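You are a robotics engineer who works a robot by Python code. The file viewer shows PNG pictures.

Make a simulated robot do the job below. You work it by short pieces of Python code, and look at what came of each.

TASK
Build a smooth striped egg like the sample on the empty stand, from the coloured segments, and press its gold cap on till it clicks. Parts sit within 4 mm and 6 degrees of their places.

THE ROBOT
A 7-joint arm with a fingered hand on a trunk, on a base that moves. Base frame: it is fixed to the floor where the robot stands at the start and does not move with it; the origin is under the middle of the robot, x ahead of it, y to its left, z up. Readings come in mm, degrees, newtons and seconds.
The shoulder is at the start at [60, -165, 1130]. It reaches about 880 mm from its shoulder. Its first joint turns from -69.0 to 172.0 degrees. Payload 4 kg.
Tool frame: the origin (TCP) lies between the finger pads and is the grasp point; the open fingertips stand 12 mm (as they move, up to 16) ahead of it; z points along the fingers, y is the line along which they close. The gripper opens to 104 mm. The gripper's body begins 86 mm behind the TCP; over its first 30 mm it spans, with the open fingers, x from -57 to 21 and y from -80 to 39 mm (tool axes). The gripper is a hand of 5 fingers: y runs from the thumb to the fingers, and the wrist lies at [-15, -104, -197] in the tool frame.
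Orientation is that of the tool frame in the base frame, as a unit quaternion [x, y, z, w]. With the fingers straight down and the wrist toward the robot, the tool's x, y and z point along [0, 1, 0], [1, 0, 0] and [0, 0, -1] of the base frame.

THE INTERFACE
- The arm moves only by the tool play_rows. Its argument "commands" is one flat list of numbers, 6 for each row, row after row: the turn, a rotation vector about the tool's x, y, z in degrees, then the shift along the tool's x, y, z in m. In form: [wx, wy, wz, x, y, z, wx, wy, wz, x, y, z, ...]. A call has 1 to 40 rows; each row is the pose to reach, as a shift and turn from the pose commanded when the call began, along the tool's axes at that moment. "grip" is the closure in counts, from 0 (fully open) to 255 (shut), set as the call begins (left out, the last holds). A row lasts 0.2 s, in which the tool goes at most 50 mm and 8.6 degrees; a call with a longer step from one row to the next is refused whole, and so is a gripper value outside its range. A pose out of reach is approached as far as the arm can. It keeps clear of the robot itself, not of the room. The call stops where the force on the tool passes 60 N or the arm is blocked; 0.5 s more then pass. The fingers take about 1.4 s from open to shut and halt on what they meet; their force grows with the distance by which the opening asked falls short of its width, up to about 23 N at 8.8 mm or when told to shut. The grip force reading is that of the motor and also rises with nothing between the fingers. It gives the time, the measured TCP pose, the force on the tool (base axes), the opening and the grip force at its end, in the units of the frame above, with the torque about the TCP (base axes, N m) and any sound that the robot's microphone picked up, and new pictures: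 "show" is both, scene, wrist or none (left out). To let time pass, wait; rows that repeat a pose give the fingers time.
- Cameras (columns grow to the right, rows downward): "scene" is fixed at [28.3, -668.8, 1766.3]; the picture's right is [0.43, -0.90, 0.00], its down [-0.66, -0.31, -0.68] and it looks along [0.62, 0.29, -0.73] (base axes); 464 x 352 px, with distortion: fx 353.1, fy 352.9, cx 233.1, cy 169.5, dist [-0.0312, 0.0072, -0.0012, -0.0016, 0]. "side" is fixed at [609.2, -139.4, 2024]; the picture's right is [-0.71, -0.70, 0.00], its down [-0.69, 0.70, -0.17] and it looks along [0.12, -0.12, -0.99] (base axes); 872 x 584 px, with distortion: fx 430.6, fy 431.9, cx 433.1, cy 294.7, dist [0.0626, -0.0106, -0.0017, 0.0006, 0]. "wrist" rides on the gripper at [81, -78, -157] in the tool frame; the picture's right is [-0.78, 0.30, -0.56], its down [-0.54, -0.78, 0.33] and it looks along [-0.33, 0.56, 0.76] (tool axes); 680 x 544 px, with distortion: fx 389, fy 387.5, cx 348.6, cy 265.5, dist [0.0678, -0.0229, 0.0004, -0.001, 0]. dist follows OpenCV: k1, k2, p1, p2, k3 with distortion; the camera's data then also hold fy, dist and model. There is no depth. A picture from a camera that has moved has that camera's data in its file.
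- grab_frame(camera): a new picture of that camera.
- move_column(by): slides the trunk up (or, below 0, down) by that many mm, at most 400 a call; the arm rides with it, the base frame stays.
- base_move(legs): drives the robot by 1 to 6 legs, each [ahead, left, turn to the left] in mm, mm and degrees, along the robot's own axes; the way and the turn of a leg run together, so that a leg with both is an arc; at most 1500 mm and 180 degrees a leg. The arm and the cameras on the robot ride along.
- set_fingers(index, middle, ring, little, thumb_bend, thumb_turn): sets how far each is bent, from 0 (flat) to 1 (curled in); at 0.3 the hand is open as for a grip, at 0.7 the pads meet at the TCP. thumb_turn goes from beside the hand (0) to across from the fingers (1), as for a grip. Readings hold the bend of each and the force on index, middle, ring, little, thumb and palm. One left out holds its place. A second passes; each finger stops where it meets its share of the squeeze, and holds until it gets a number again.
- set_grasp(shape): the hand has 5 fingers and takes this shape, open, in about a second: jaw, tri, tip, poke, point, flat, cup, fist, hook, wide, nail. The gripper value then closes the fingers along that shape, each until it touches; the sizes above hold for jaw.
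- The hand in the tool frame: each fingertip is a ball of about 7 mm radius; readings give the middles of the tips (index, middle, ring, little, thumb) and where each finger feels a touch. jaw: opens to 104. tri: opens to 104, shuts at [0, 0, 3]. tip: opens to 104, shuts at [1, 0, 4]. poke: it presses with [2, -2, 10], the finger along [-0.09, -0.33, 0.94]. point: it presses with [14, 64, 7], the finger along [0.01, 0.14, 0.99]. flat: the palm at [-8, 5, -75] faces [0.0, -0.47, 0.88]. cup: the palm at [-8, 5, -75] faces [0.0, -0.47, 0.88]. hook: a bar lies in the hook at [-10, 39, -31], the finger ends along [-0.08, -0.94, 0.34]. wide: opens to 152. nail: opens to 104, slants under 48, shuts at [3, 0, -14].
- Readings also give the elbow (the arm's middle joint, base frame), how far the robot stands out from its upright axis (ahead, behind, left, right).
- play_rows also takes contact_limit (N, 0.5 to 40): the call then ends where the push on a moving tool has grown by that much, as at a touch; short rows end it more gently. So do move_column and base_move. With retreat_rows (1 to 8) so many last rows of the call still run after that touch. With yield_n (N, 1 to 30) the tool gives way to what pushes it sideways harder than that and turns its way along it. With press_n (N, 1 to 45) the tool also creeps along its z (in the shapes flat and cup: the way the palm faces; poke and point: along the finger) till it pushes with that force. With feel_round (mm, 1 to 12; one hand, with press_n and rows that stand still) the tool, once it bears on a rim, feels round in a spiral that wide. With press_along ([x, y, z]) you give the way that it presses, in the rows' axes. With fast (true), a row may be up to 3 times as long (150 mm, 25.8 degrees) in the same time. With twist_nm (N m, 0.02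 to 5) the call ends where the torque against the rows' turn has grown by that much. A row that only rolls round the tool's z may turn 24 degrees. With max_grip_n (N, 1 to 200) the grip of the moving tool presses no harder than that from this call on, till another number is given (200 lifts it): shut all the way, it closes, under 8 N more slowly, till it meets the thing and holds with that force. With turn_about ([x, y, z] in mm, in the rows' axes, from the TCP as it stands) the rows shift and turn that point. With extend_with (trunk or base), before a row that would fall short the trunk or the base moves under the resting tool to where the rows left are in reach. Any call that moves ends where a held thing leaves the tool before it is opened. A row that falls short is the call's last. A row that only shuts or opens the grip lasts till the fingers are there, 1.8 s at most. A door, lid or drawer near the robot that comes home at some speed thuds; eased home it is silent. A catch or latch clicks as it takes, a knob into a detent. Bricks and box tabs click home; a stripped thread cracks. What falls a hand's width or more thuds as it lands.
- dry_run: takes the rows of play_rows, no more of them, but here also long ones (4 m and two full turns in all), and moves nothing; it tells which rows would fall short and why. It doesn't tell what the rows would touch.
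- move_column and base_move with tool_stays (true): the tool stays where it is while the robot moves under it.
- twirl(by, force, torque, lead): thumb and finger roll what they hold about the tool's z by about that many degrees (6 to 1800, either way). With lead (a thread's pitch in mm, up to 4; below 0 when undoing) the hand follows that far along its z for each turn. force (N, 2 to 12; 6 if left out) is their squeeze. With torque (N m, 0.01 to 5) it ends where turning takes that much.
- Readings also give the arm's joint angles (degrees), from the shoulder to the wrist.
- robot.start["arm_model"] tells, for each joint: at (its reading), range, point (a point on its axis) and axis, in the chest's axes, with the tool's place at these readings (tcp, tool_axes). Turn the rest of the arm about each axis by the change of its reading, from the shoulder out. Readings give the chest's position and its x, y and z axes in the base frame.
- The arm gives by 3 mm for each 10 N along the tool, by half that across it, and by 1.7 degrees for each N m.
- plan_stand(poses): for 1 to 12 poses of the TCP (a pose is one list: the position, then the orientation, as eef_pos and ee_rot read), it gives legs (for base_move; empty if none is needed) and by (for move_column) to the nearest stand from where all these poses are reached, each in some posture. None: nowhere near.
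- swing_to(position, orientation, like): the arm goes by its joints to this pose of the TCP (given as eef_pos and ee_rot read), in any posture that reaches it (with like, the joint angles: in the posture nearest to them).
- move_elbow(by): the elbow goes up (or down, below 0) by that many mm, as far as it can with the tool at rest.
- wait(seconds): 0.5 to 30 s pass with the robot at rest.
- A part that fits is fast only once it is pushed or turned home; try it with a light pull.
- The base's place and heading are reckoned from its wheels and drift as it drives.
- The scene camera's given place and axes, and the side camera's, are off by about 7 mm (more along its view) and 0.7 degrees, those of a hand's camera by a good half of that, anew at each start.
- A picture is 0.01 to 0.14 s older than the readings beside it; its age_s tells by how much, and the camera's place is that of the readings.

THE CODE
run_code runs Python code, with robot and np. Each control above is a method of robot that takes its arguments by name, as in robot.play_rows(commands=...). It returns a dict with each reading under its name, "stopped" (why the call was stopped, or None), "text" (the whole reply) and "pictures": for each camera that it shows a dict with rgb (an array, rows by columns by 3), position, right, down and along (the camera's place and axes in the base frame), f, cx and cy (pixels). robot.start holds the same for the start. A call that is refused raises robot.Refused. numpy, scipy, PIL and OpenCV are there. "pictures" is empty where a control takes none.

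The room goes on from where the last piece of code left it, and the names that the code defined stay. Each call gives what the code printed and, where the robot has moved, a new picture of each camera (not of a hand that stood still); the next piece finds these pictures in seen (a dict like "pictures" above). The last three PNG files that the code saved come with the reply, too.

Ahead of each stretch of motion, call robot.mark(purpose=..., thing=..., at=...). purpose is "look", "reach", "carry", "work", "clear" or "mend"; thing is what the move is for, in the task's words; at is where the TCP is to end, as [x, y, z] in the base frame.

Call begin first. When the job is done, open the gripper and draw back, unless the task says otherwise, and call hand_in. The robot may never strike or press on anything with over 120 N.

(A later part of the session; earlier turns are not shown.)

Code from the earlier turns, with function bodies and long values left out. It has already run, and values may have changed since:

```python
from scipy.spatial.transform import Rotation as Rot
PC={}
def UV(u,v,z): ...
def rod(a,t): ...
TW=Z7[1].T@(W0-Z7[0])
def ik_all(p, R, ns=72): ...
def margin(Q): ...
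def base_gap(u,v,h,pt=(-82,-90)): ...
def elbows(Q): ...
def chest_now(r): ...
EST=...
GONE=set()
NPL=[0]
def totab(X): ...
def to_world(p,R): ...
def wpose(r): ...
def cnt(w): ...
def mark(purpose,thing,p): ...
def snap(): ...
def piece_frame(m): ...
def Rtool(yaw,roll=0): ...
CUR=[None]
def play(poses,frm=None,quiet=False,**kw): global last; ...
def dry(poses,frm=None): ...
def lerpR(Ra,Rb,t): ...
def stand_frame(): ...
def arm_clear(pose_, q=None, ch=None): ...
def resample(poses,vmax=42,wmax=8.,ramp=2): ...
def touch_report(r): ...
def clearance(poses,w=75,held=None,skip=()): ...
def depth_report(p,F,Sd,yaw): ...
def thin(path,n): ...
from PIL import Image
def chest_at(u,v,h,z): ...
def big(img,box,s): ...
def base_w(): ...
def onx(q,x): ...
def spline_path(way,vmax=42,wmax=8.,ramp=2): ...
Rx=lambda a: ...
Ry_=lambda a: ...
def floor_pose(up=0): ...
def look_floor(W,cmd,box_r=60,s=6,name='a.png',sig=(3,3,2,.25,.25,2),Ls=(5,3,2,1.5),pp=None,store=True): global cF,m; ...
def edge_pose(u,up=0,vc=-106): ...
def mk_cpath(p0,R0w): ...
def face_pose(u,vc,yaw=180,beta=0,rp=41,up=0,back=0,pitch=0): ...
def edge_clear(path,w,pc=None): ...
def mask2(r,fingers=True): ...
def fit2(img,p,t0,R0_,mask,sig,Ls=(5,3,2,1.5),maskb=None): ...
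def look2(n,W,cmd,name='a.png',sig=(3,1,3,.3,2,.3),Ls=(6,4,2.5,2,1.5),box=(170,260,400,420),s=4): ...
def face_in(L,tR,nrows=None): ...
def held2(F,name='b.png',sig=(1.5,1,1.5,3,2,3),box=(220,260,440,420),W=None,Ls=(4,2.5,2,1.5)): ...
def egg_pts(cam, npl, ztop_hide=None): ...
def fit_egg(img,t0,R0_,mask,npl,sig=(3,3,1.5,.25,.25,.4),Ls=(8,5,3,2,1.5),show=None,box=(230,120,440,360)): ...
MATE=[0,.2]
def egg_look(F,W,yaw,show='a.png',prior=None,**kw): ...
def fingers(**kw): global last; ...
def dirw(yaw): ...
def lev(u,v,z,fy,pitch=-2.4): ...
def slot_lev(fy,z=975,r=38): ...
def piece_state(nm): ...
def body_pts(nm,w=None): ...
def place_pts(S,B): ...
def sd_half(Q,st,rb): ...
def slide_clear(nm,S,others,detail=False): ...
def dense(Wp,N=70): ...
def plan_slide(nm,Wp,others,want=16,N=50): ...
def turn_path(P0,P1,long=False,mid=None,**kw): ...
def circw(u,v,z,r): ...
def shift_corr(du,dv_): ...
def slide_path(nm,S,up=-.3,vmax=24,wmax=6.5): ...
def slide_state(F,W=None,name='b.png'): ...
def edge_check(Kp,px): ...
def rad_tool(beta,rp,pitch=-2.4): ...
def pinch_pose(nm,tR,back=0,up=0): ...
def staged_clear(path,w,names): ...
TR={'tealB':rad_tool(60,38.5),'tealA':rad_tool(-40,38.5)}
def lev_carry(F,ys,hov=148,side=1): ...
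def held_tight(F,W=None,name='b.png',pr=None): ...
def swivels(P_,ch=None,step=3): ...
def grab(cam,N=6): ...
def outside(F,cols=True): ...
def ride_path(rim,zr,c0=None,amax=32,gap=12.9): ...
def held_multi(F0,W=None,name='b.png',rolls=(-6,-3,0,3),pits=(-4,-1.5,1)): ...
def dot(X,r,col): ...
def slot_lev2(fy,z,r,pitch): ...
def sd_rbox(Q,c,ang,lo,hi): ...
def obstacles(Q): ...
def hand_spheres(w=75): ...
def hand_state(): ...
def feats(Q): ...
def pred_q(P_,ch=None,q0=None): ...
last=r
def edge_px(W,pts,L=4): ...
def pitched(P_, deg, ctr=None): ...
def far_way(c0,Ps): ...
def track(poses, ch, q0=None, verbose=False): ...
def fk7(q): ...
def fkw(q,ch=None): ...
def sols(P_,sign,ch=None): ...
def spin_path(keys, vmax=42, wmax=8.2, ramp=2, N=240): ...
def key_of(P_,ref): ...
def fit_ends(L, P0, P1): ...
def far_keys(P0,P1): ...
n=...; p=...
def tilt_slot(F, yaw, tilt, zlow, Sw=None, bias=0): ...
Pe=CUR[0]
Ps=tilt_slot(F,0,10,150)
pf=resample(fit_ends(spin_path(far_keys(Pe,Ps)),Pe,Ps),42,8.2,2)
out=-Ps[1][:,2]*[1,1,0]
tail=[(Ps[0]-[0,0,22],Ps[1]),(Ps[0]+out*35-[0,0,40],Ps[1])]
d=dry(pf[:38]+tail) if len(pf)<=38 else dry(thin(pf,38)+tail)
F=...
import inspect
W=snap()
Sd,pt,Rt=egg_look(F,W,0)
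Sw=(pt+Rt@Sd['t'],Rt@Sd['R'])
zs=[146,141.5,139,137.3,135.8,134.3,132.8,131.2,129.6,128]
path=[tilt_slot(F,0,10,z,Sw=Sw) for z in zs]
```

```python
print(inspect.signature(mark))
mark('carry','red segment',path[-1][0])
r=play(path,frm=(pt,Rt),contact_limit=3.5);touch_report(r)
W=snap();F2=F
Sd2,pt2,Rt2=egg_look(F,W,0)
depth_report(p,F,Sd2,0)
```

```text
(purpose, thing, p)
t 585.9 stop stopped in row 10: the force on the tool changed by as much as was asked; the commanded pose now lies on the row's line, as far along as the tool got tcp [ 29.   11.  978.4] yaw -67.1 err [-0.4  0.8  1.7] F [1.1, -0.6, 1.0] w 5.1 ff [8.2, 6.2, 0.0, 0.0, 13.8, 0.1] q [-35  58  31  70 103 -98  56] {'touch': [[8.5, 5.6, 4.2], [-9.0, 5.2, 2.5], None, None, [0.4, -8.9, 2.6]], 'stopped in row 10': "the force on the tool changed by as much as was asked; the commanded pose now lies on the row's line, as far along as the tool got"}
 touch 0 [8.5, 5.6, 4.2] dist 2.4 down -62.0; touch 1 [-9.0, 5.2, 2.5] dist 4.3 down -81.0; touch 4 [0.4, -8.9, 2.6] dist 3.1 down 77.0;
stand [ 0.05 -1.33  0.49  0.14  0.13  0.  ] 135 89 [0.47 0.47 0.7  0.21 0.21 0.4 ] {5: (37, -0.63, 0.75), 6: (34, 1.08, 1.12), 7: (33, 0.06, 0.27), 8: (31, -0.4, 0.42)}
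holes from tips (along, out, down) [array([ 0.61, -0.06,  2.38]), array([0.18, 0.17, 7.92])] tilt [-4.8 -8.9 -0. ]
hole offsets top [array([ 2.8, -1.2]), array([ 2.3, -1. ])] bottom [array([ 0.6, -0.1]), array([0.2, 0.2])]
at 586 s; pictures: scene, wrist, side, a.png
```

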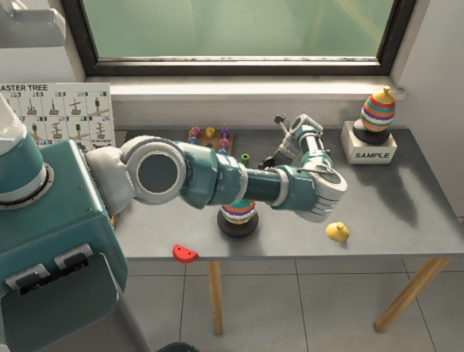

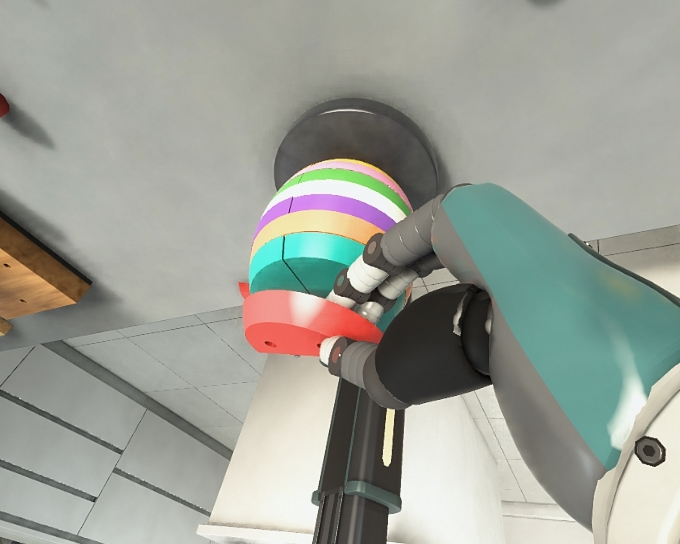

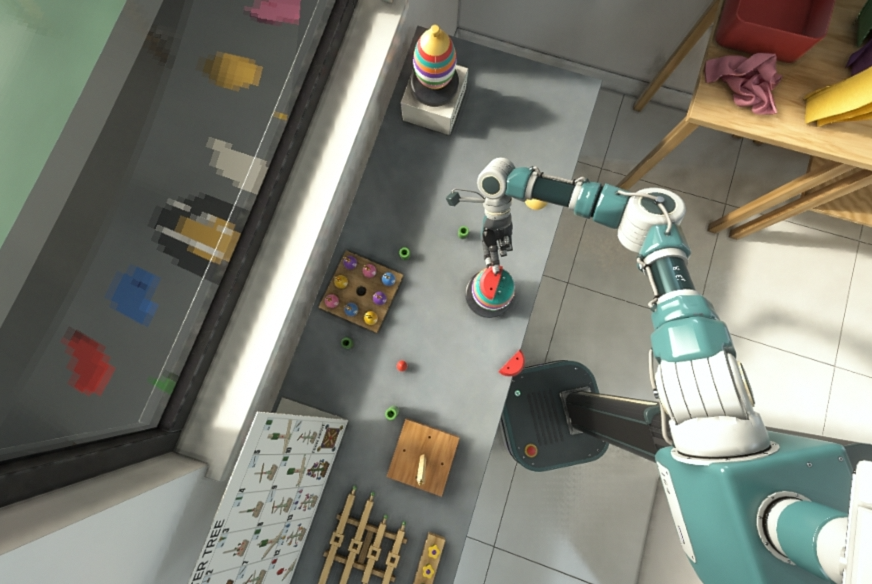

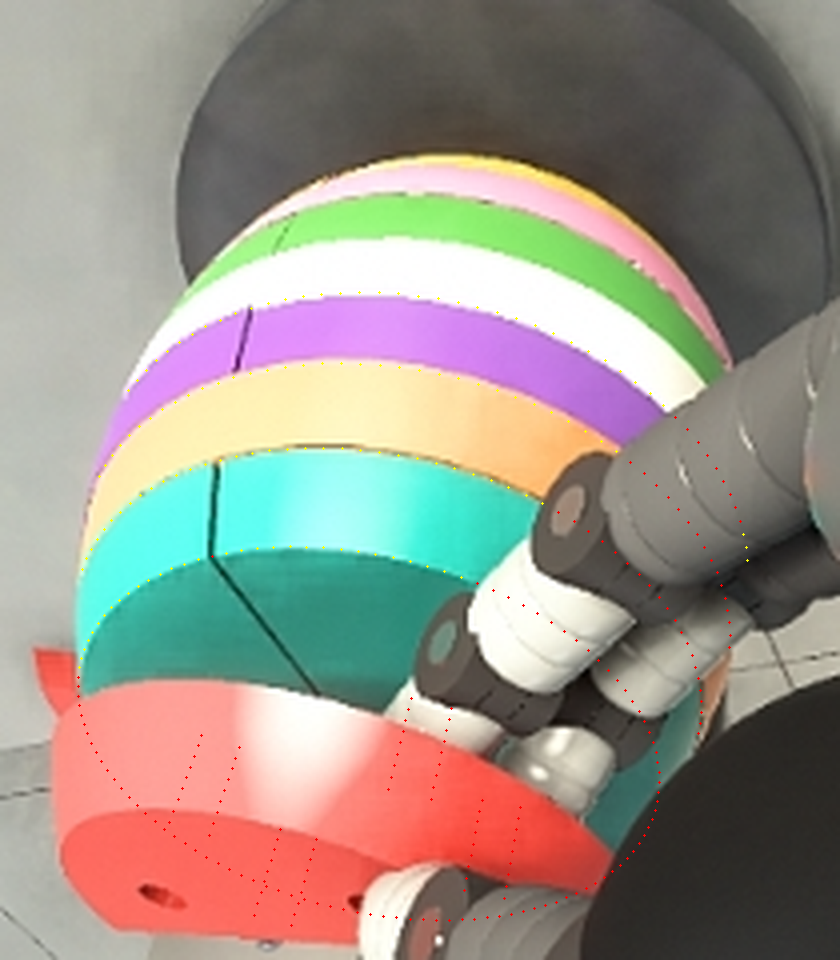

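```python
mark('clear','red segment',wpose(last)[0])
fingers(thumb_bend=round(last['bend'][4]-.09,2))
path,c0=ride_path(44.5,112,gap=14.5,amax=34)
print(dry(path,c0))
W=snap();big(W['rgb'],(230,180,440,400),4).save('a.png')
```

```text
t 587.0 [0.7, 0.7, 1.0, 1.0, 0.58, 1.0] [7.7, 7.8, 3.9] [-9.5, 8.3, 2.7] [-0.7, -24.7, 3.2] [1.4, 0.7, 0.0, 0.0, 0.1, 0.0] [1.1, 0.4, 1.1]
tips r 31.3 z 133.3 [[0.7, 0.0], [2.5, 0.0], [5.5, -1.2], [9.0, -3.7], [12.5, -6.3], [16.0, -8.8], [19.5, -11.4], [23.0, -13.9], [26.5, -16.5], [30.0, -18.3], [33.5, -18.3]]
every row is in reach
at 587 s; pictures: scene, wrist, side, a.png
```

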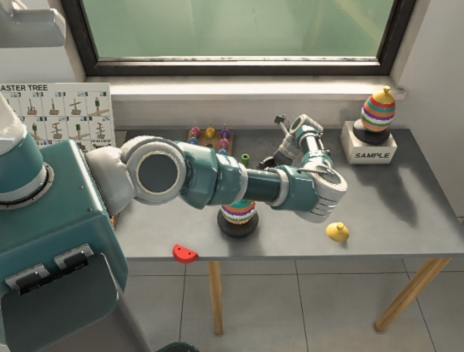

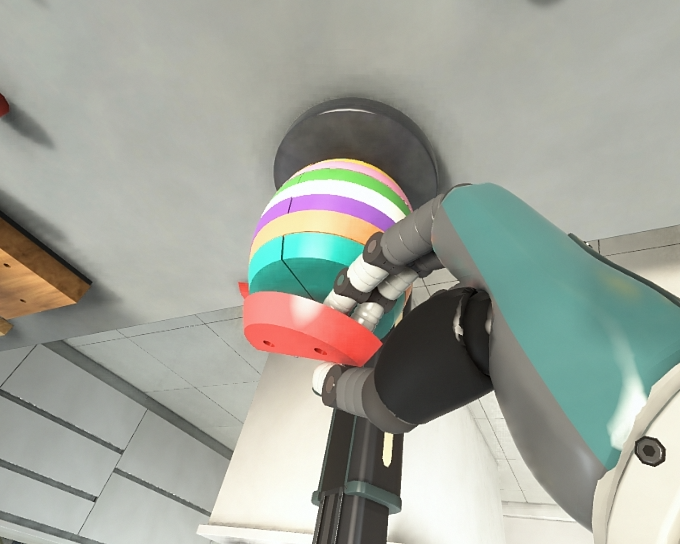

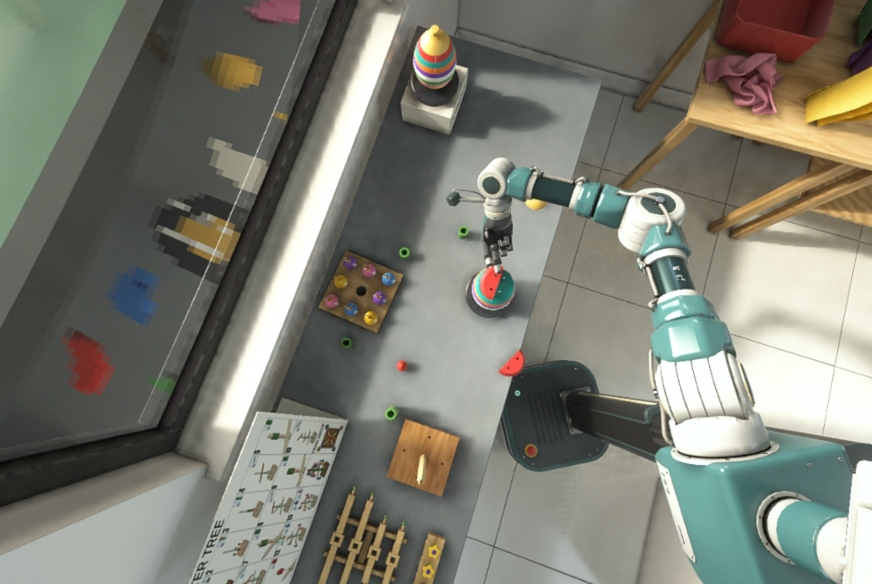

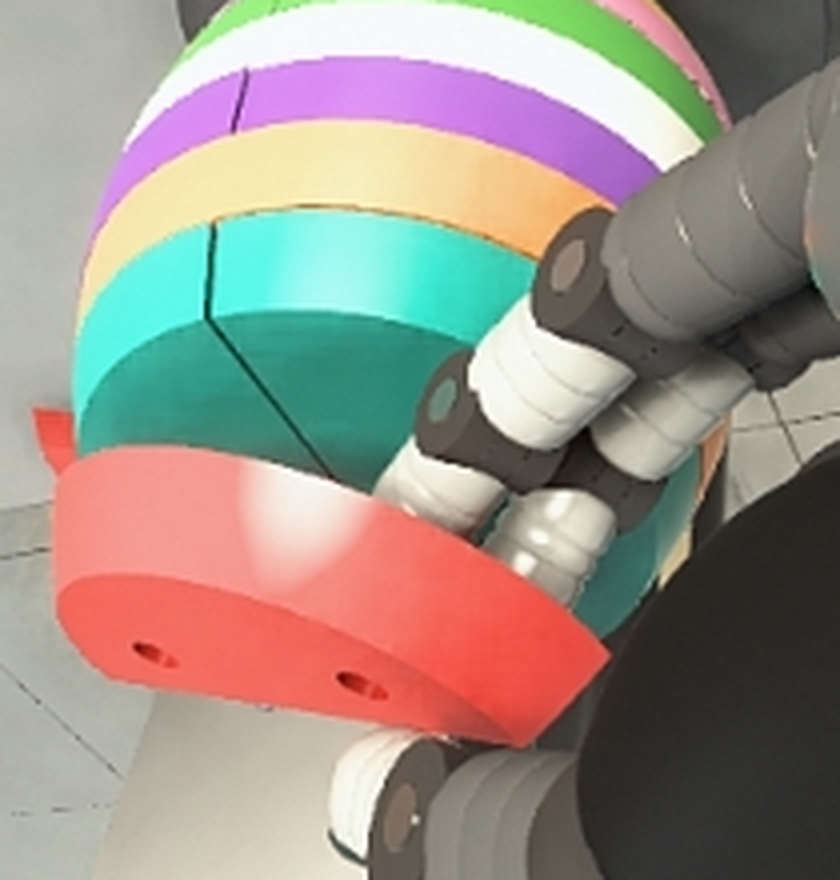

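```python
W=snap()
G=held_multi(F,W,rolls=(-4,0,4),pits=(-7,-4,-1,2,5))
Sd3,pt3,Rt3=egg_look(G,W,0,show=None)
depth_report(p,G,Sd3,0)
for k in (0,1,4):
    a=Sd3['R'].T@(np.array(last['fingertips'][k])-Sd3['t']);print(k,a.round(1))
for k in (0,1):
    print('touch',(Sd3['R'].T@(np.array(last['touch'][k])-Sd3['t'])).round(1))
```

```text
[180, 179, 179, 179, 179, 179, 178, 178, 178, 178, 178, 177, 72, 68, 43]
held [  0.3 -10.4  36.7] moved [-0.1 -1.   0.9] turned(tool axes) [-4.4  1.   2.4] 182 180 tips [[-24.4, 21.9, 19.7], [-33.6, 7.3, 20.6], [-30.8, 15.0, -12.6]]
stand [-0.2  -1.87  0.3   0.2   0.17  0.  ] 136 100 [0.44 0.44 0.67 0.2  0.21 0.4 ] {5: (36, -0.5, 0.54), 6: (34, 0.99, 1.11), 7: (33, -0.01, 0.22), 8: (33, -0.4, 0.46)}
holes from tips (along, out, down) [array([-0.02, -1.14, -0.16]), array([-1.08, -0.05,  8.44])] tilt [ -4.7 -13.9   1.2]
hole offsets top [array([ 3.3, -2.2]), array([ 2.3, -1.2])] bottom [array([-0. , -1.1]), array([-1.1, -0.1])]
0 [ 25.7  21.  133. ]
1 [ 34.7   6.2 133.1]
4 [ 24.1  11.3 165.2]
touch [ 21.2  15.8 130.1]
touch [ 43.7  11.9 112.5]
at 587 s; pictures: b.png
```

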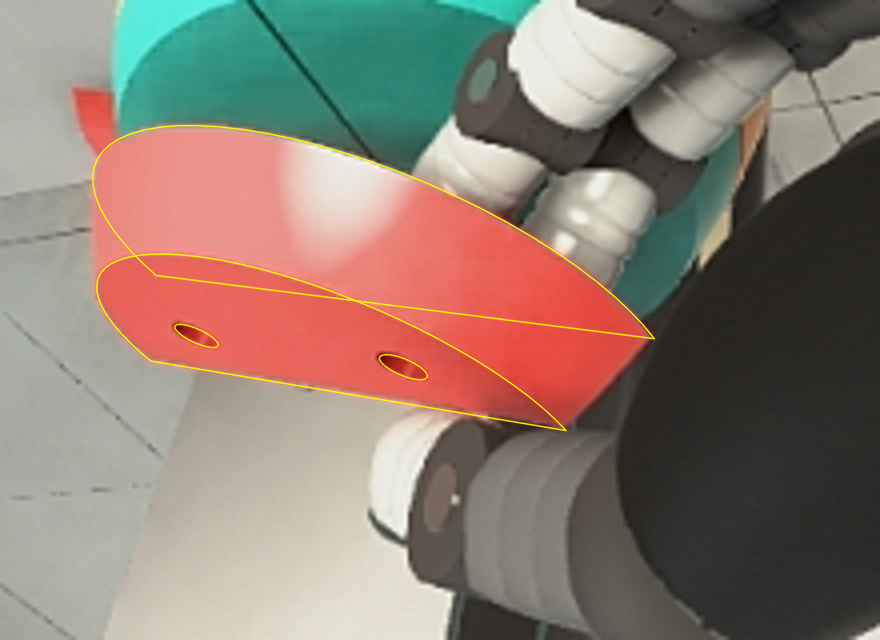

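```python
c0=wpose(last);Rs_=Rt3@Sd3['R'];a=np.radians(12);out=Rs_@[np.cos(a),np.sin(a),0];out[2]=0
pr=[(0.8,-.3),(2.2,-1.2),(4,-2.5),(6.5,-4.3),(9.5,-6.4),(13,-8.9),(16.5,-11.3),(20,-13.7),(24,-16),(29,-17),(35,-17)]
path=[(c0[0]+out*a_+[0,0,z],c0[1]) for a_,z in pr]
print(dry(path,c0))
mark('clear','red segment',path[-1][0])
r=play(path,frm=c0,contact_limit=3.5);touch_report(r)
W=snap();big(W['rgb'],(200,150,440,400),4).save('a.png')
```

```text
every row is in reach
t 589.8 stop None tcp [ 63.8  17.4 960.7] yaw -67.3 err [-0.1 -0.5 -0.3] F [-0.4, -0.3, 0.9] w 19.9 ff [0.0, 0.1, 0.1, 0.0, 0.0, 0.0] q [-29  60  25  58 102 -99  48] {}
at 590 s; pictures: scene, wrist, side, a.png
```

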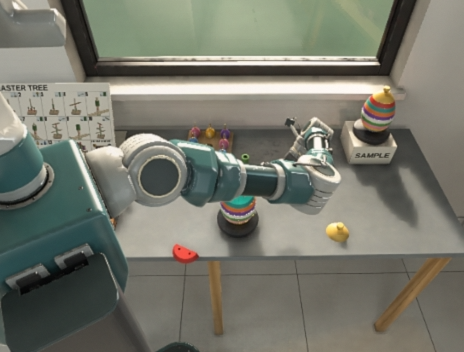

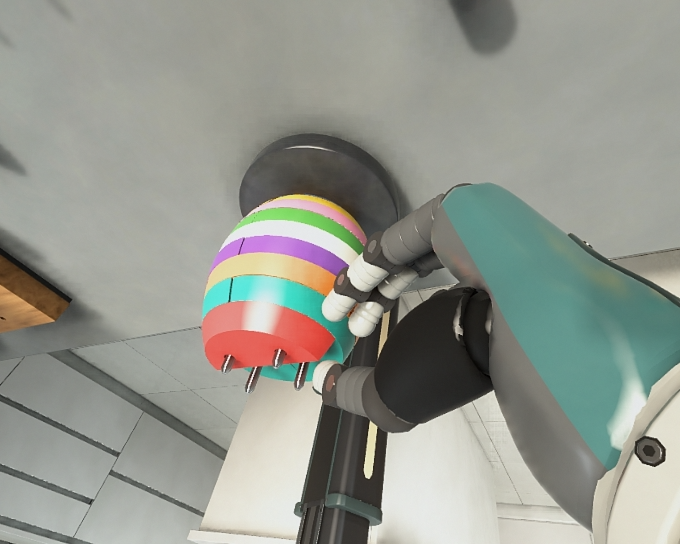

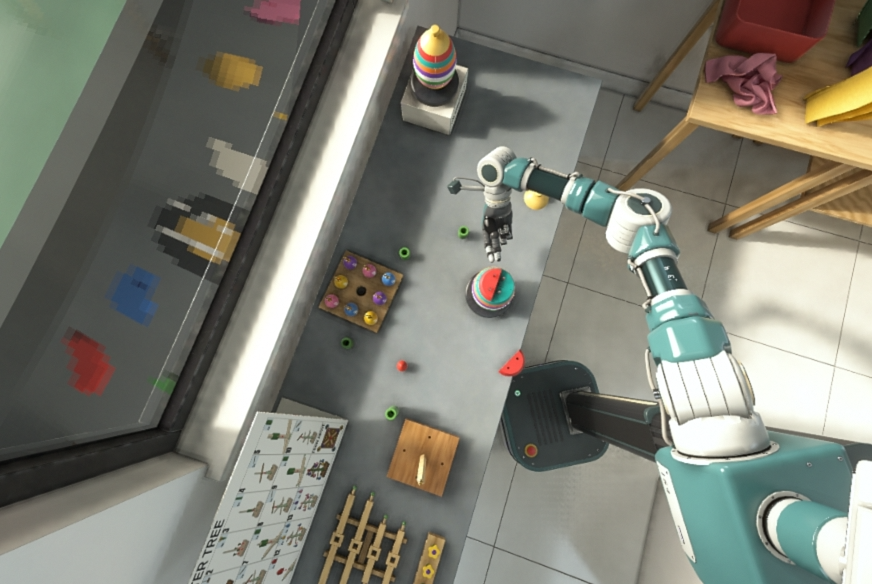

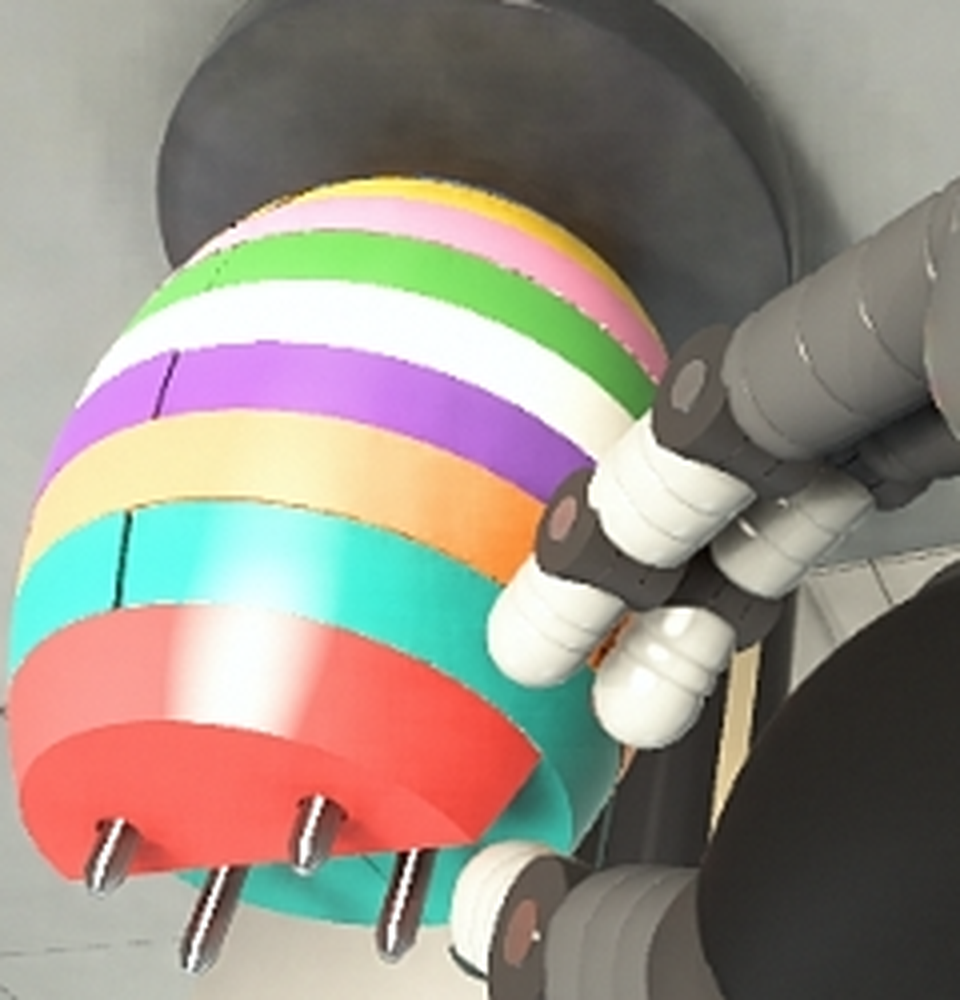

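```python
GONE.add('redB');NPL[0]=17;MATE[:]=[0,0]
W=snap();SdB,ptB,RtB=egg_look(None,W,0)
print('stand in world',totab(ptB+RtB@SdB['t']).round(1),'est',totab(stand_frame()[0]).round(1))
Fb=F
n='redA';p=PC[n]
Pp=pinch_pose(n,TR[n],42);Pg=pinch_pose(n,TR[n],0)
Fa=dict(t=-TR[n][1].T@TR[n][0],R=TR[n][1].T)
Pn=tilt_slot(Fa,180,11,128);Ph=tilt_slot(Fa,180,11,150)
print(key_of(Pp,180),key_of(Pn,180),base_w())
swivels(Pp);print();swivels(Pn)
print(robot.plan_stand(poses=[list(np.r_[from_world(*P_)[0],Rot.from_matrix(from_world(*P_)[1]).as_quat()]) for P_ in (Pg,Pn)])['text'] if 'from_world' in globals() else 'no from_world')
```

```text
stand [-0.19 -2.06  0.47  0.22 -0.23 -0.24] 284 220 [0.18 0.19 0.17 0.11 0.13 0.19] {5: (34, -0.87, 0.87), 6: (34, 0.76, 0.79), 7: (40, 0.03, 0.25), 8: (70, -0.31, 0.32), 20: (49, 0.14, 0.18), 21: (18, -0.08, 0.31), 30: (4, -0.26, 0.32), 31: (16, -0.1, 0.14), 32: (4, -0.23, 0.23), 33: (15, -0.15, 0.2)}
stand in world [ -1.   -4.2 836.7] est [ -1.3  -2.6 836.2]
[np.float64(-160.11881212828732), np.float64(-190.26492932106837), np.float64(806.8381896573064), np.float64(180.27475436575554), np.float64(-2.4)] [np.float64(14.396178280638122), np.float64(-33.63066941412376), np.float64(977.7092116756357), np.float64(206.862434984902), np.float64(-13.4)] [-264.32145873 -432.17368603   29.59760832]
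([-136, -111, 1084], [32, 21, -149, 100, -5, -113, -8], -1, 'los', 102, 'cam', 102)
([-75, -127, 1084], [25, 30, -136, 100, -19, -110, -20], 4, 'los', 95, 'cam', 95)
([-21, -157, 1088], [14, 36, -120, 100, -32, -105, -31], 9, 'los', 88, 'cam', 88)
([24, -201, 1094], [1, 40, -101, 100, -43, -98, -41], 16, 'los', 81, 'cam', 81)
([56, -254, 1102], [-14, 41, -82, 100, -53, -89, -49], 25, 'los', 79, 'cam', 79)
([72, -313, 1112], [-28, 37, -63, 100, -61, -79, -55], 35, 'los', 81, 'cam', 81)
([73, -375, 1123], [-39, 31, -47, 100, -69, -69, -60], 27, 'los', 88, 'cam', 88)
([58, -434, 1135], [-47, 22, -33, 100, -77, -57, -64], 19, 'los', 95, 'cam', 95)
([27, -488, 1146], [-52, 12, -22, 100, -84, -46, -67], 13, 'los', 102, 'cam', 102)
([-17, -532, 1156], [-55, 2, -11, 100, -93, -34, -67], 10, 'los', 106, 'cam', 106)
([-71, -562, 1164], [-56, -9, -1, 100, -107, -22, -63], 9, 'los', 106, 'cam', 106)

([149, -445, 1306], [99, 148, -141, 123, 68, -19, 161], 0, 'los', 106, 'cam', 106)
([179, -375, 1367], [86, 134, -143, 123, 4, -6, -126], 3, 'los', 106, 'cam', 106)
([185, -311, 1402], [73, 124, -141, 123, -63, -14, -52], 5, 'los', 106, 'cam', 106)
([75, -54, 1415], [-57, 112, -50, 123, -66, -64, -16], 9, 'los', 106, 'cam', 106)
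([176, -242, 1425], [55, 114, -134, 123, -71, -26, -37], 13, 'los', 106, 'cam', 106)
([120, -109, 1432], [-21, 106, -76, 123, -69, -52, -22], 21, 'los', 106, 'cam', 106)
([144, -152, 1436], [10, 106, -101, 123, -71, -43, -26], 21, 'los', 106, 'cam', 106)
no from_world
at 590 s; pictures: a.png
```

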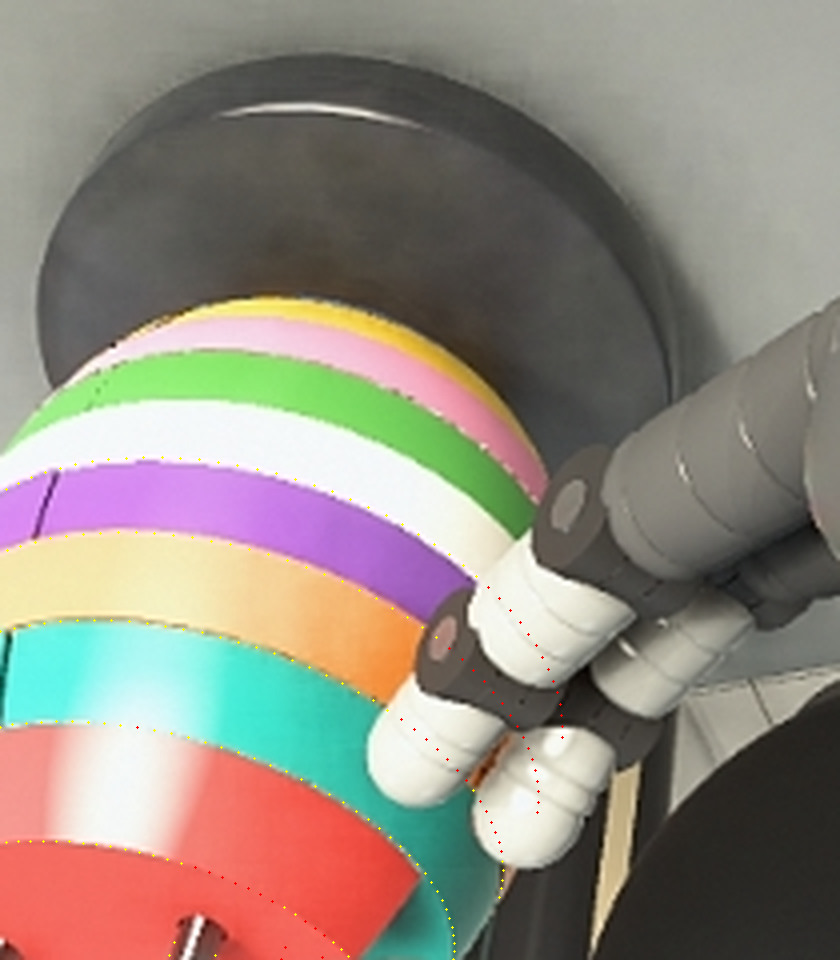

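```python
def bestq(ch,P_):
    Q=ik_all(ch[1].T@(P_[0]-ch[0]),ch[1].T@P_[1],36)
    if len(Q): Q=Q[(Q[:,5]<0)&(Q[:,2]<10)&(Q[:,1]<85)]
    if not len(Q): return -99,None
    m=np.minimum(margin(Q),Q[:,3]-15);E=elbows(Q);Ew=E@ch[1].T+ch[0];m[(Ew[:,2]<960)|(np.hypot(E[:,0],E[:,1])<230)]=-50
    i=m.argmax();return int(m[i]),Q[i].round().astype(int).tolist()
chz=to_world(*chest_now(last))[0][2];print(chz)
for b in [(-264,-432,30),(-264,-500,30),(-264,-560,30),(-150,-500,30),(-150,-560,30),(-60,-560,30),(0,-560,30),(0,-620,30),(-100,-620,30),(-100,-560,10),(-100,-620,10),(-100,-560,45)]:
    ch_=chest_at(*b,chz)
    print(b,round(base_gap(*b)),'pinch',bestq(ch_,Pg)[0],'slot',bestq(ch_,Pn),'cap',[ (y,bestq(ch_,(UV(322,-46,830),Rtool(y)))[0],bestq(ch_,(UV(0,-3,1000),Rtool(y)))[0]) for y in(-60,-30,0,30,60)])
```

```text
1366.3
(-264, -432, 30) 75 pinch 36 slot (-50, [142, -176, -117, 123, 63, -73, 128]) cap [(-60, -5, -50), (-30, 30, -50), (0, 34, -50), (30, -99, -156), (60, -99, -99)]
(-264, -500, 30) 129 pinch 41 slot (-50, [167, -177, -107, 117, 48, -90, 122]) cap [(-60, 18, -50), (-30, 38, -50), (0, 23, -50), (30, -99, -99), (60, -99, -99)]
(-264, -560, 30) 182 pinch 44 slot (-50, [-171, -179, -99, 110, 30, -100, 110]) cap [(-60, 37, 30), (-30, 31, -144), (0, 1, -153), (30, -99, -99), (60, -99, -99)]
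(-150, -500, 30) 94 pinch 43 slot (-50, [154, -174, -133, 129, 40, -74, 142]) cap [(-60, 6, 17), (-30, -5, 14), (0, 6, -50), (30, 31, -50), (60, 22, -148)]
(-150, -560, 30) 153 pinch 47 slot (-50, [170, -175, -128, 121, 33, -82, 136]) cap [(-60, 37, 21), (-30, 22, 24), (0, 27, -50), (30, 31, -144), (60, -99, -152)]
(-60, -560, 30) 164 pinch 39 slot (18, [4, 83, -53, 125, 1, -43, -93]) cap [(-60, 41, 19), (-30, 32, 26), (0, 15, 23), (30, 25, 27), (60, 32, 36)]
(0, -560, 30) 186 pinch 34 slot (19, [66, 73, -117, 125, 2, -52, -81]) cap [(-60, 45, 19), (-30, 42, 27), (0, 29, 26), (30, 20, 28), (60, 32, 36)]
(0, -620, 30) 241 pinch 38 slot (28, [73, 72, -118, 116, 9, -44, -86]) cap [(-60, 51, 26), (-30, 59, 34), (0, 47, 37), (30, 38, 40), (60, 36, 49)]
(-100, -620, 30) 215 pinch 45 slot (29, [-29, 78, -11, 115, 19, -33, -115]) cap [(-60, 54, 27), (-30, 46, 37), (0, 39, 35), (30, 31, 40), (60, -99, 51)]
(-100, -560, 10) 198 pinch 40 slot (25, [68, 67, -113, 118, 10, -38, -101]) cap [(-60, 57, 22), (-30, 63, 32), (0, 59, 32), (30, 45, 36), (60, 23, 46)]
(-100, -620, 10) 257 pinch 40 slot (36, [54, 64, -91, 108, 26, -36, -122]) cap [(-60, 51, 27), (-30, 53, 38), (0, 46, 45), (30, 28, 49), (60, -99, 61)]
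(-100, -560, 45) 146 pinch 43 slot (-50, [154, -177, -127, 125, 37, -70, 153]) cap [(-60, -7, 17), (-30, -14, -50), (0, 13, -50), (30, 30, -151), (60, 15, -99)]
at 590 s; pictures: none, as the robot has not moved
```

```python
c0=CUR[0];k0=key_of(c0,-60);k1=key_of(Pp,180);print(np.round(k0),np.round(k1))
ch=to_world(*chest_now(last))
def back_keys(mid): return [k0,[k0[0]+4,k0[1]+2,k0[2]+45,k0[3]+3,k0[4]-8]]+mid+[[k1[0]-4,k1[1]+2,k1[2]+35,k1[3]-2,k1[4]-4],k1]
cands={'orig':[[0,30,1075,-25,-45],[-120,40,1050,35,-56],[-215,10,960,110,-50],[-225,-100,905,160,-28]],
'tight':[[5,30,1060,-25,-45],[-95,25,1045,35,-56],[-170,-20,975,105,-52],[-185,-120,905,158,-28]],
'tighter':[[10,20,1055,-25,-45],[-70,0,1045,35,-58],[-135,-60,985,105,-54],[-165,-140,910,158,-28]]}
PA={}
for k,mid in cands.items():
    L=fit_ends(spin_path(back_keys(mid)),c0,Pp);path=resample(L);PA[k]=path
    print(k,len(path),track(thin([c0]+path,22),ch)[0],clearance(path,32,skip=('table',)),staged_clear(path[-14:],32,['redA']));print(dry(thin(path,40),c0))
```

```text
[ 63.  18. 961. -63. -11.] [-160. -190.  807.  180.   -2.]
orig 38 -98 {'egg': (13, 'row', 0, 'sph', 0)} [138, 129, 121, 114, 104, 92, 80, 68, 55, 41, 28, 24, 24, 24]
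every row is in reach
tight 38 -98 {'egg': (13, 'row', 0, 'sph', 0)} [145, 133, 121, 110, 99, 88, 76, 62, 49, 39, 29, 24, 24, 24]
every row is in reach
tighter 38 -98 {'egg': (13, 'row', 0, 'sph', 0)} [148, 137, 126, 116, 106, 95, 82, 68, 54, 44, 33, 24, 24, 24]
every row is in reach
at 590 s; pictures: scene, wrist, side
```

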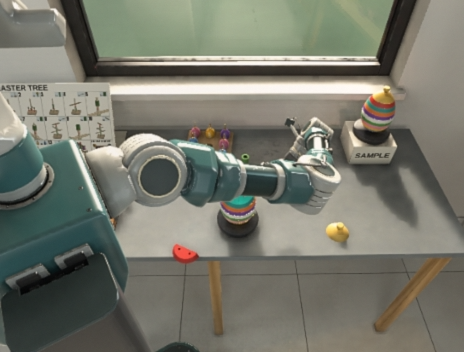

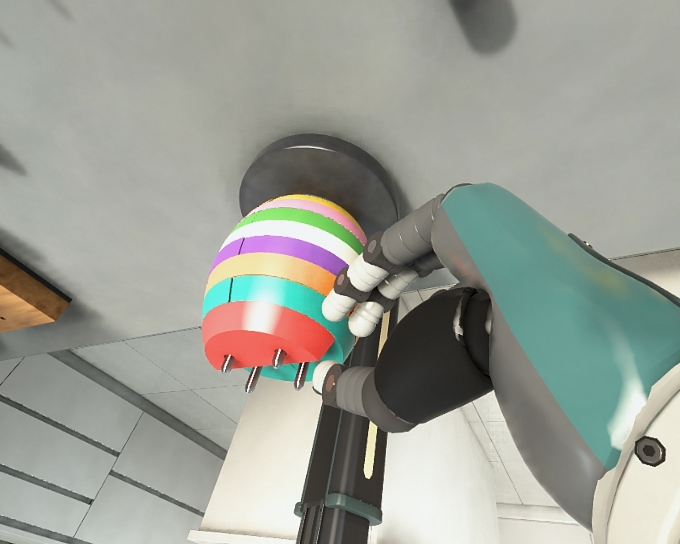

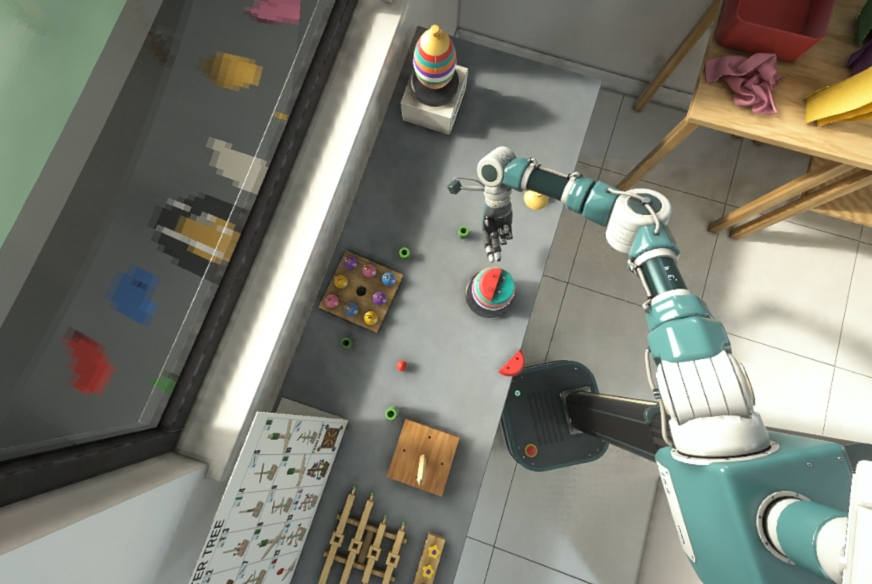

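```python
def track2(poses,ch,q0,step=42):
    Ls=[]
    for P_ in poses:
        Q=ik_all(ch[1].T@(P_[0]-ch[0]),ch[1].T@P_[1],48)
        if not len(Q): return -99,None
        Q=Q[(margin(Q)>0)]
        if not len(Q): return -98,None
        Ls.append(Q)
    sc=lambda Q:np.minimum(np.minimum(margin(Q),Q[:,3]-15),np.abs(Q[:,5])+5)
    V=np.where(np.abs(Ls[0]-q0).max(1)<15,50,-99.);back=[]
    for a,b in zip(Ls[:-1],Ls[1:]):
        D=np.abs(a[:,None]-b[None]).max(2);M=np.where(D<step,V[:,None]-D*.002,-99);back.append(M.argmax(0));V=np.minimum(M.max(0),sc(b))
    i=V.argmax();chain=[Ls[-1][i]]
    for k in range(len(back)-1,-1,-1): i=back[k][i];chain.append(Ls[k][i])
    return int(V.max()),np.array(chain[::-1]).round().astype(int)
q0=np.array(last['joint angles'])
for k,path in PA.items():
    pp=thin([c0]+path,20);s,chain=track2(pp,ch,q0);print(k,s)
    if k!='orig':
        for P_,q in zip(pp,chain):
            ac=arm_clear(P_);print(np.round(key_of(P_,60)).astype(int),q,'wrist',totab(P_[0]+P_[1]@TW).round(),ac[0] if ac else None)
```

```text
orig 13
tight 9
[ 63  18 961 -63 -11] [-29  63  21  57 106 -97  47] wrist [ 223.   84. 1103.] (1154, 157, 'egg')
[  67   19 1001  -61  -18] [-44  65  36  69 105 -95  52] wrist [ 209.   83. 1162.] (1173, 192, 'egg')
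[  56   24 1035  -51  -30] [-46  62  47  84  90 -99  56] wrist [ 156.   88. 1225.] (1183, 215, 'rods')
[  31   28 1054  -39  -39] [-47  64  49  95  84 -99  55] wrist [  95.   88. 1259.] (1191, 222, 'rods')
[   3   30 1060  -24  -45] [-48  67  48 103  80 -96  50] wrist [  42.   83. 1274.] (1187, 218, 'rods')
[ -23   30 1058   -9  -50] [-39  66  40 109  74 -97  42] wrist [  -2.   75. 1276.] (1162, 176, 'pole')
[ -50   28 1055    6  -53] [-40  70  37 114  74 -91  35] wrist [ -40.   65. 1275.] (1153, 191, 'rods')
[ -75   27 1050   21  -55] [-31  70  27 117  71 -91  25] wrist [ -72.   56. 1272.] (1140, 179, 'egg')
[ -98   25 1044   37  -56] [-21  69  16 119  69 -91  14] wrist [-101.   52. 1266.] (1129, 166, 'egg')
[-118   20 1034   52  -56] [-12  68   5 120  67 -92   3] wrist [-129.   46. 1256.] (1135, 166, 'egg')
[-138   11 1019   68  -55] [ -5  65  -5 121  64 -93  -8] wrist [-158.   34. 1240.] (1123, 154, 'egg')
[-155    0 1001   83  -54] [  0  63 -13 123  60 -94 -19] wrist [-184.   17. 1222.] (1110, 145, 'egg')
[-167  -14  982   99  -53] [  1  60 -19 125  55 -95 -30] wrist [-206.   -6. 1202.] (1084, 140, 'egg')
[-174  -31  964  114  -50] [  0  57 -24 127  49 -96 -41] wrist [-222.  -37. 1183.] (1075, 148, 'egg')
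[-179  -55  948  129  -45] [ -2  54 -31 131  36 -99 -51] wrist [-240.  -85. 1161.] (1031, 165, 'table')
[-183  -83  930  143  -38] [ -16   39  -26  134   10 -104  -73] wrist [-250. -148. 1134.] (1051, 185, 'table')
[-185 -115  909  156  -29] [-20  42 -41 134  -8 -98 -74] wrist [-247. -219. 1097.] (1088, 222, 'table')
[-179 -153  884  168  -19] [-24  44 -55 128 -30 -91 -70] wrist [-225. -298. 1048.] (1125, 182, 'table')
[-165 -187  846  178   -7] [-17  44 -76 113 -49 -91 -56] wrist [-187. -369.  975.] (1104, 109, 'egg')
[-160 -190  807  180   -2] [-11  41 -85 100 -51 -91 -48] wrist [-174. -383.  919.] (1084, 53, 'table')
tighter 4
[ 63  18 961 -63 -11] [-29  63  21  57 106 -97  47] wrist [ 223.   84. 1103.] (1154, 157, 'egg')
[  67   20 1001  -61  -18] [-44  65  36  69 105 -95  52] wrist [ 209.   83. 1162.] (1173, 192, 'egg')
[  56   20 1033  -51  -30] [-47  62  47  85  90 -99  56] wrist [ 156.   84. 1222.] (1182, 214, 'rods')
[  33   20 1050  -38  -39] [-49  63  50  96  83 -98  55] wrist [  97.   81. 1255.] (1190, 221, 'rods')
[   8   20 1055  -24  -45] [-51  65  50 105  80 -95  50] wrist [  46.   73. 1269.] (1182, 197, 'pole')
[ -13   18 1054   -9  -50] [-45  64  45 111  73 -96  41] wrist [   7.   60. 1273.] (1155, 179, 'pole')
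[ -34   13 1052    6  -54] [-50  67  45 117  73 -89  34] wrist [ -24.   44. 1273.] (1154, 201, 'rods')
[ -54    6 1048   21  -57] [-46  66  41 121  70 -88  23] wrist [ -49.   29. 1271.] (1142, 195, 'egg')
[ -72   -1 1044   37  -58] [-41  66  35 124  69 -88  11] wrist [ -71.   20. 1267.] (1133, 188, 'egg')
[ -89  -11 1036   52  -58] [-35  66  27 126  68 -89   0] wrist [ -94.   11. 1259.] (1123, 179, 'egg')
[-104  -23 1024   68  -57] [-35  71  20 128  68 -83  -8] wrist [-118.   -3. 1246.] (1113, 173, 'egg')
[-119  -38 1008   84  -56] [-22  57  11 131  59 -97 -26] wrist [-141.  -21. 1230.] (1103, 169, 'egg')
[-131  -54  991   99  -55] [ -19   48    6  133   50 -103  -41] wrist [-162.  -45. 1212.] (1095, 170, 'egg')
[-142  -72  974  115  -52] [ -20   46   -1  136   42 -104  -53] wrist [-184.  -75. 1194.] (1088, 177, 'egg')
[-153  -92  957  129  -46] [ -22   36   -7  138   24 -108  -70] wrist [-209. -119. 1172.] (1042, 176, 'table')
[-161 -113  938  143  -38] [ -33    7   -3  139  -10 -102 -109] wrist [-226. -176. 1142.] (1069, 203, 'table')
[-165 -136  915  156  -30] [ -41   20  -18  137  -21  -88 -100] wrist [-227. -239. 1103.] (1110, 237, 'table')
[-165 -163  888  168  -19] [-44  31 -33 129 -39 -78 -86] wrist [-212. -308. 1052.] (1136, 186, 'table')
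[-164 -187  847  178   -7] [-39  36 -49 113 -59 -75 -68] wrist [-187. -369.  975.] (1105, 109, 'table')
[-160 -190  807  180   -2] [-32  36 -57 100 -64 -76 -57] wrist [-174. -383.  919.] (1084, 53, 'table')
at 590 s; pictures: none, as the robot has not moved
```

```python
up=lambda P_,z:(P_[0]+[0,0,z],P_[1])
back=lambda P_,a,z=0:(P_[0]-P_[1][:,2]*[1,1,0]*a+[0,0,z],P_[1])
base=thin(PA['orig'],14)
ch2=[Pg,up(Pg,50),(UV(-80,-130,960),lerpR(Pg[1],Ph[1],.6)),up(Ph,15),Pn,back(Pn,35,-15),back(Pn,60,10)]
print(dry(base+ch2,c0))
for y in (-90,-60,-30,0,30):
    Pc=(UV(322,-46,830),Rtool(y));Pe=(UV(0,-3,995),Rtool(y))
    print(y,dry(thin(PA['orig'],8)+ch2+[(UV(220,-100,960),lerpR(Pn[1],Pc[1],.6)),up(Pc,50),Pc,up(Pc,100),(UV(150,-30,1030),Pc[1]),up(Pe,30),Pe],c0)[:400])
```

```text
every row is in reach
-90 would fall short: row 17, 18, 19 (row 17: joint 1, 7 at its end (1 is at the shoulder); short by 9.0 mm and 3.0 degrees; another posture of the arm reaches the last pose; with extend_with the robot looks for a place from which the rows are in reach)
-60 every row is in reach
-30 would fall short: row 21, 22 (row 21: joint 2, 5 at its end (1 is at the shoulder); short by 20.0 mm and 0.0 degrees; another posture of the arm reaches the last pose; with extend_with the robot looks for a place from which the rows are in reach)
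0 every row is in reach
30 would fall short: row 17, 18, 19, 20, 21, 22 (row 17: joint 7 at its end (1 is at the shoulder); short by 65.0 mm and 35.0 degrees; another posture of the arm reaches the last pose; with extend_with the robot looks for a place from which the rows are in reach)
at 590 s; pictures: scene, wrist, side
```

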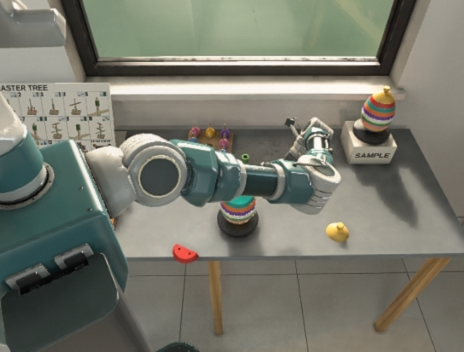

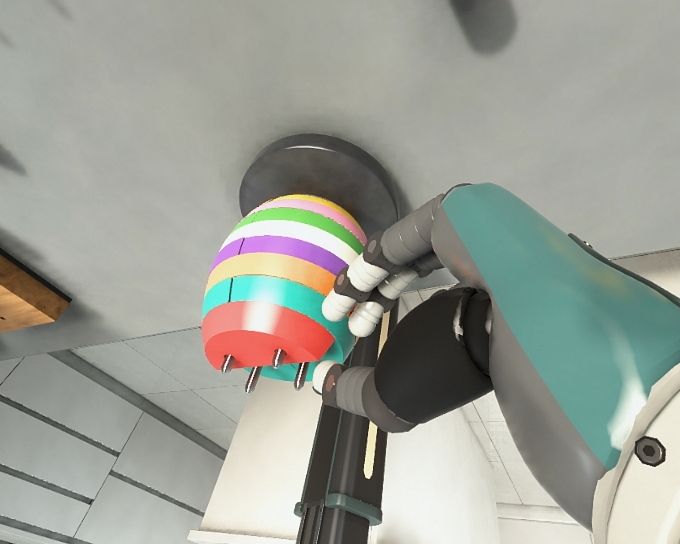

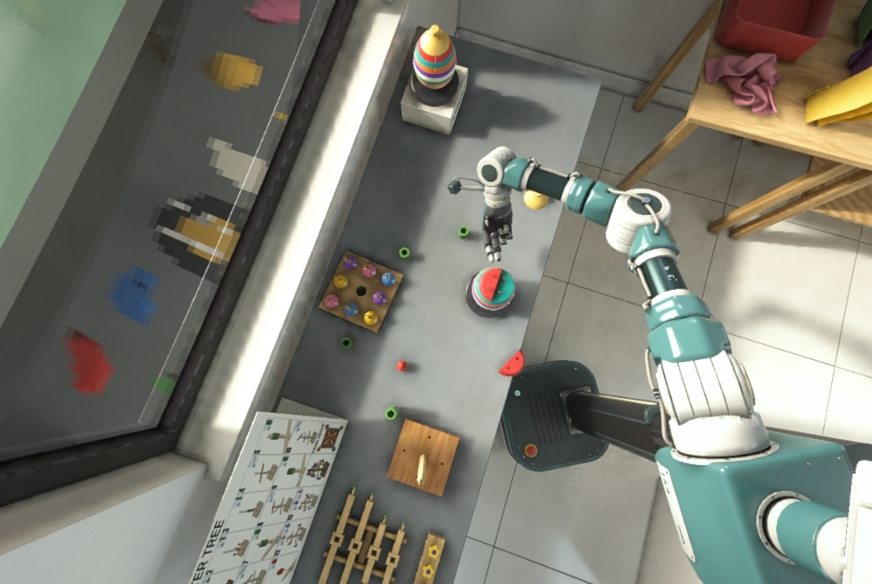

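```python
mark('reach','red segment',Pp[0])
r=play(PA['orig'],frm=c0,grip=cnt(32))
W=snap();L1=look2(n,W,CUR[0]);print(base_w(),last['fingertips'])
```

```text
t 601.0 stop None tcp [-159.1 -192.6  807.8] yaw 177.6 err [-1.7 -2.   1. ] F [-0.1, 0.6, 0.3] w 31.6 ff [0.0, 0.0, 0.0, 0.0, 0.0, 0.1] q [   0   40 -100  101  -44  -98  -42] {}
redA shift [0.6 1.2 0.2] dyaw -0.37 n 158 157 med 0.09 sd [0.15 0.15 0.4  0.12 0.27 0.1 ]
[-266.11027618 -432.16219184   29.59760832] [[7.9, 22.9, 4.4], [-9.0, 23.8, 4.0], [-24.8, -6.2, -56.4], [-36.6, -8.2, -61.0], [0.4, -24.0, 3.4]]
at 601 s; pictures: scene, wrist, side, a.png
```

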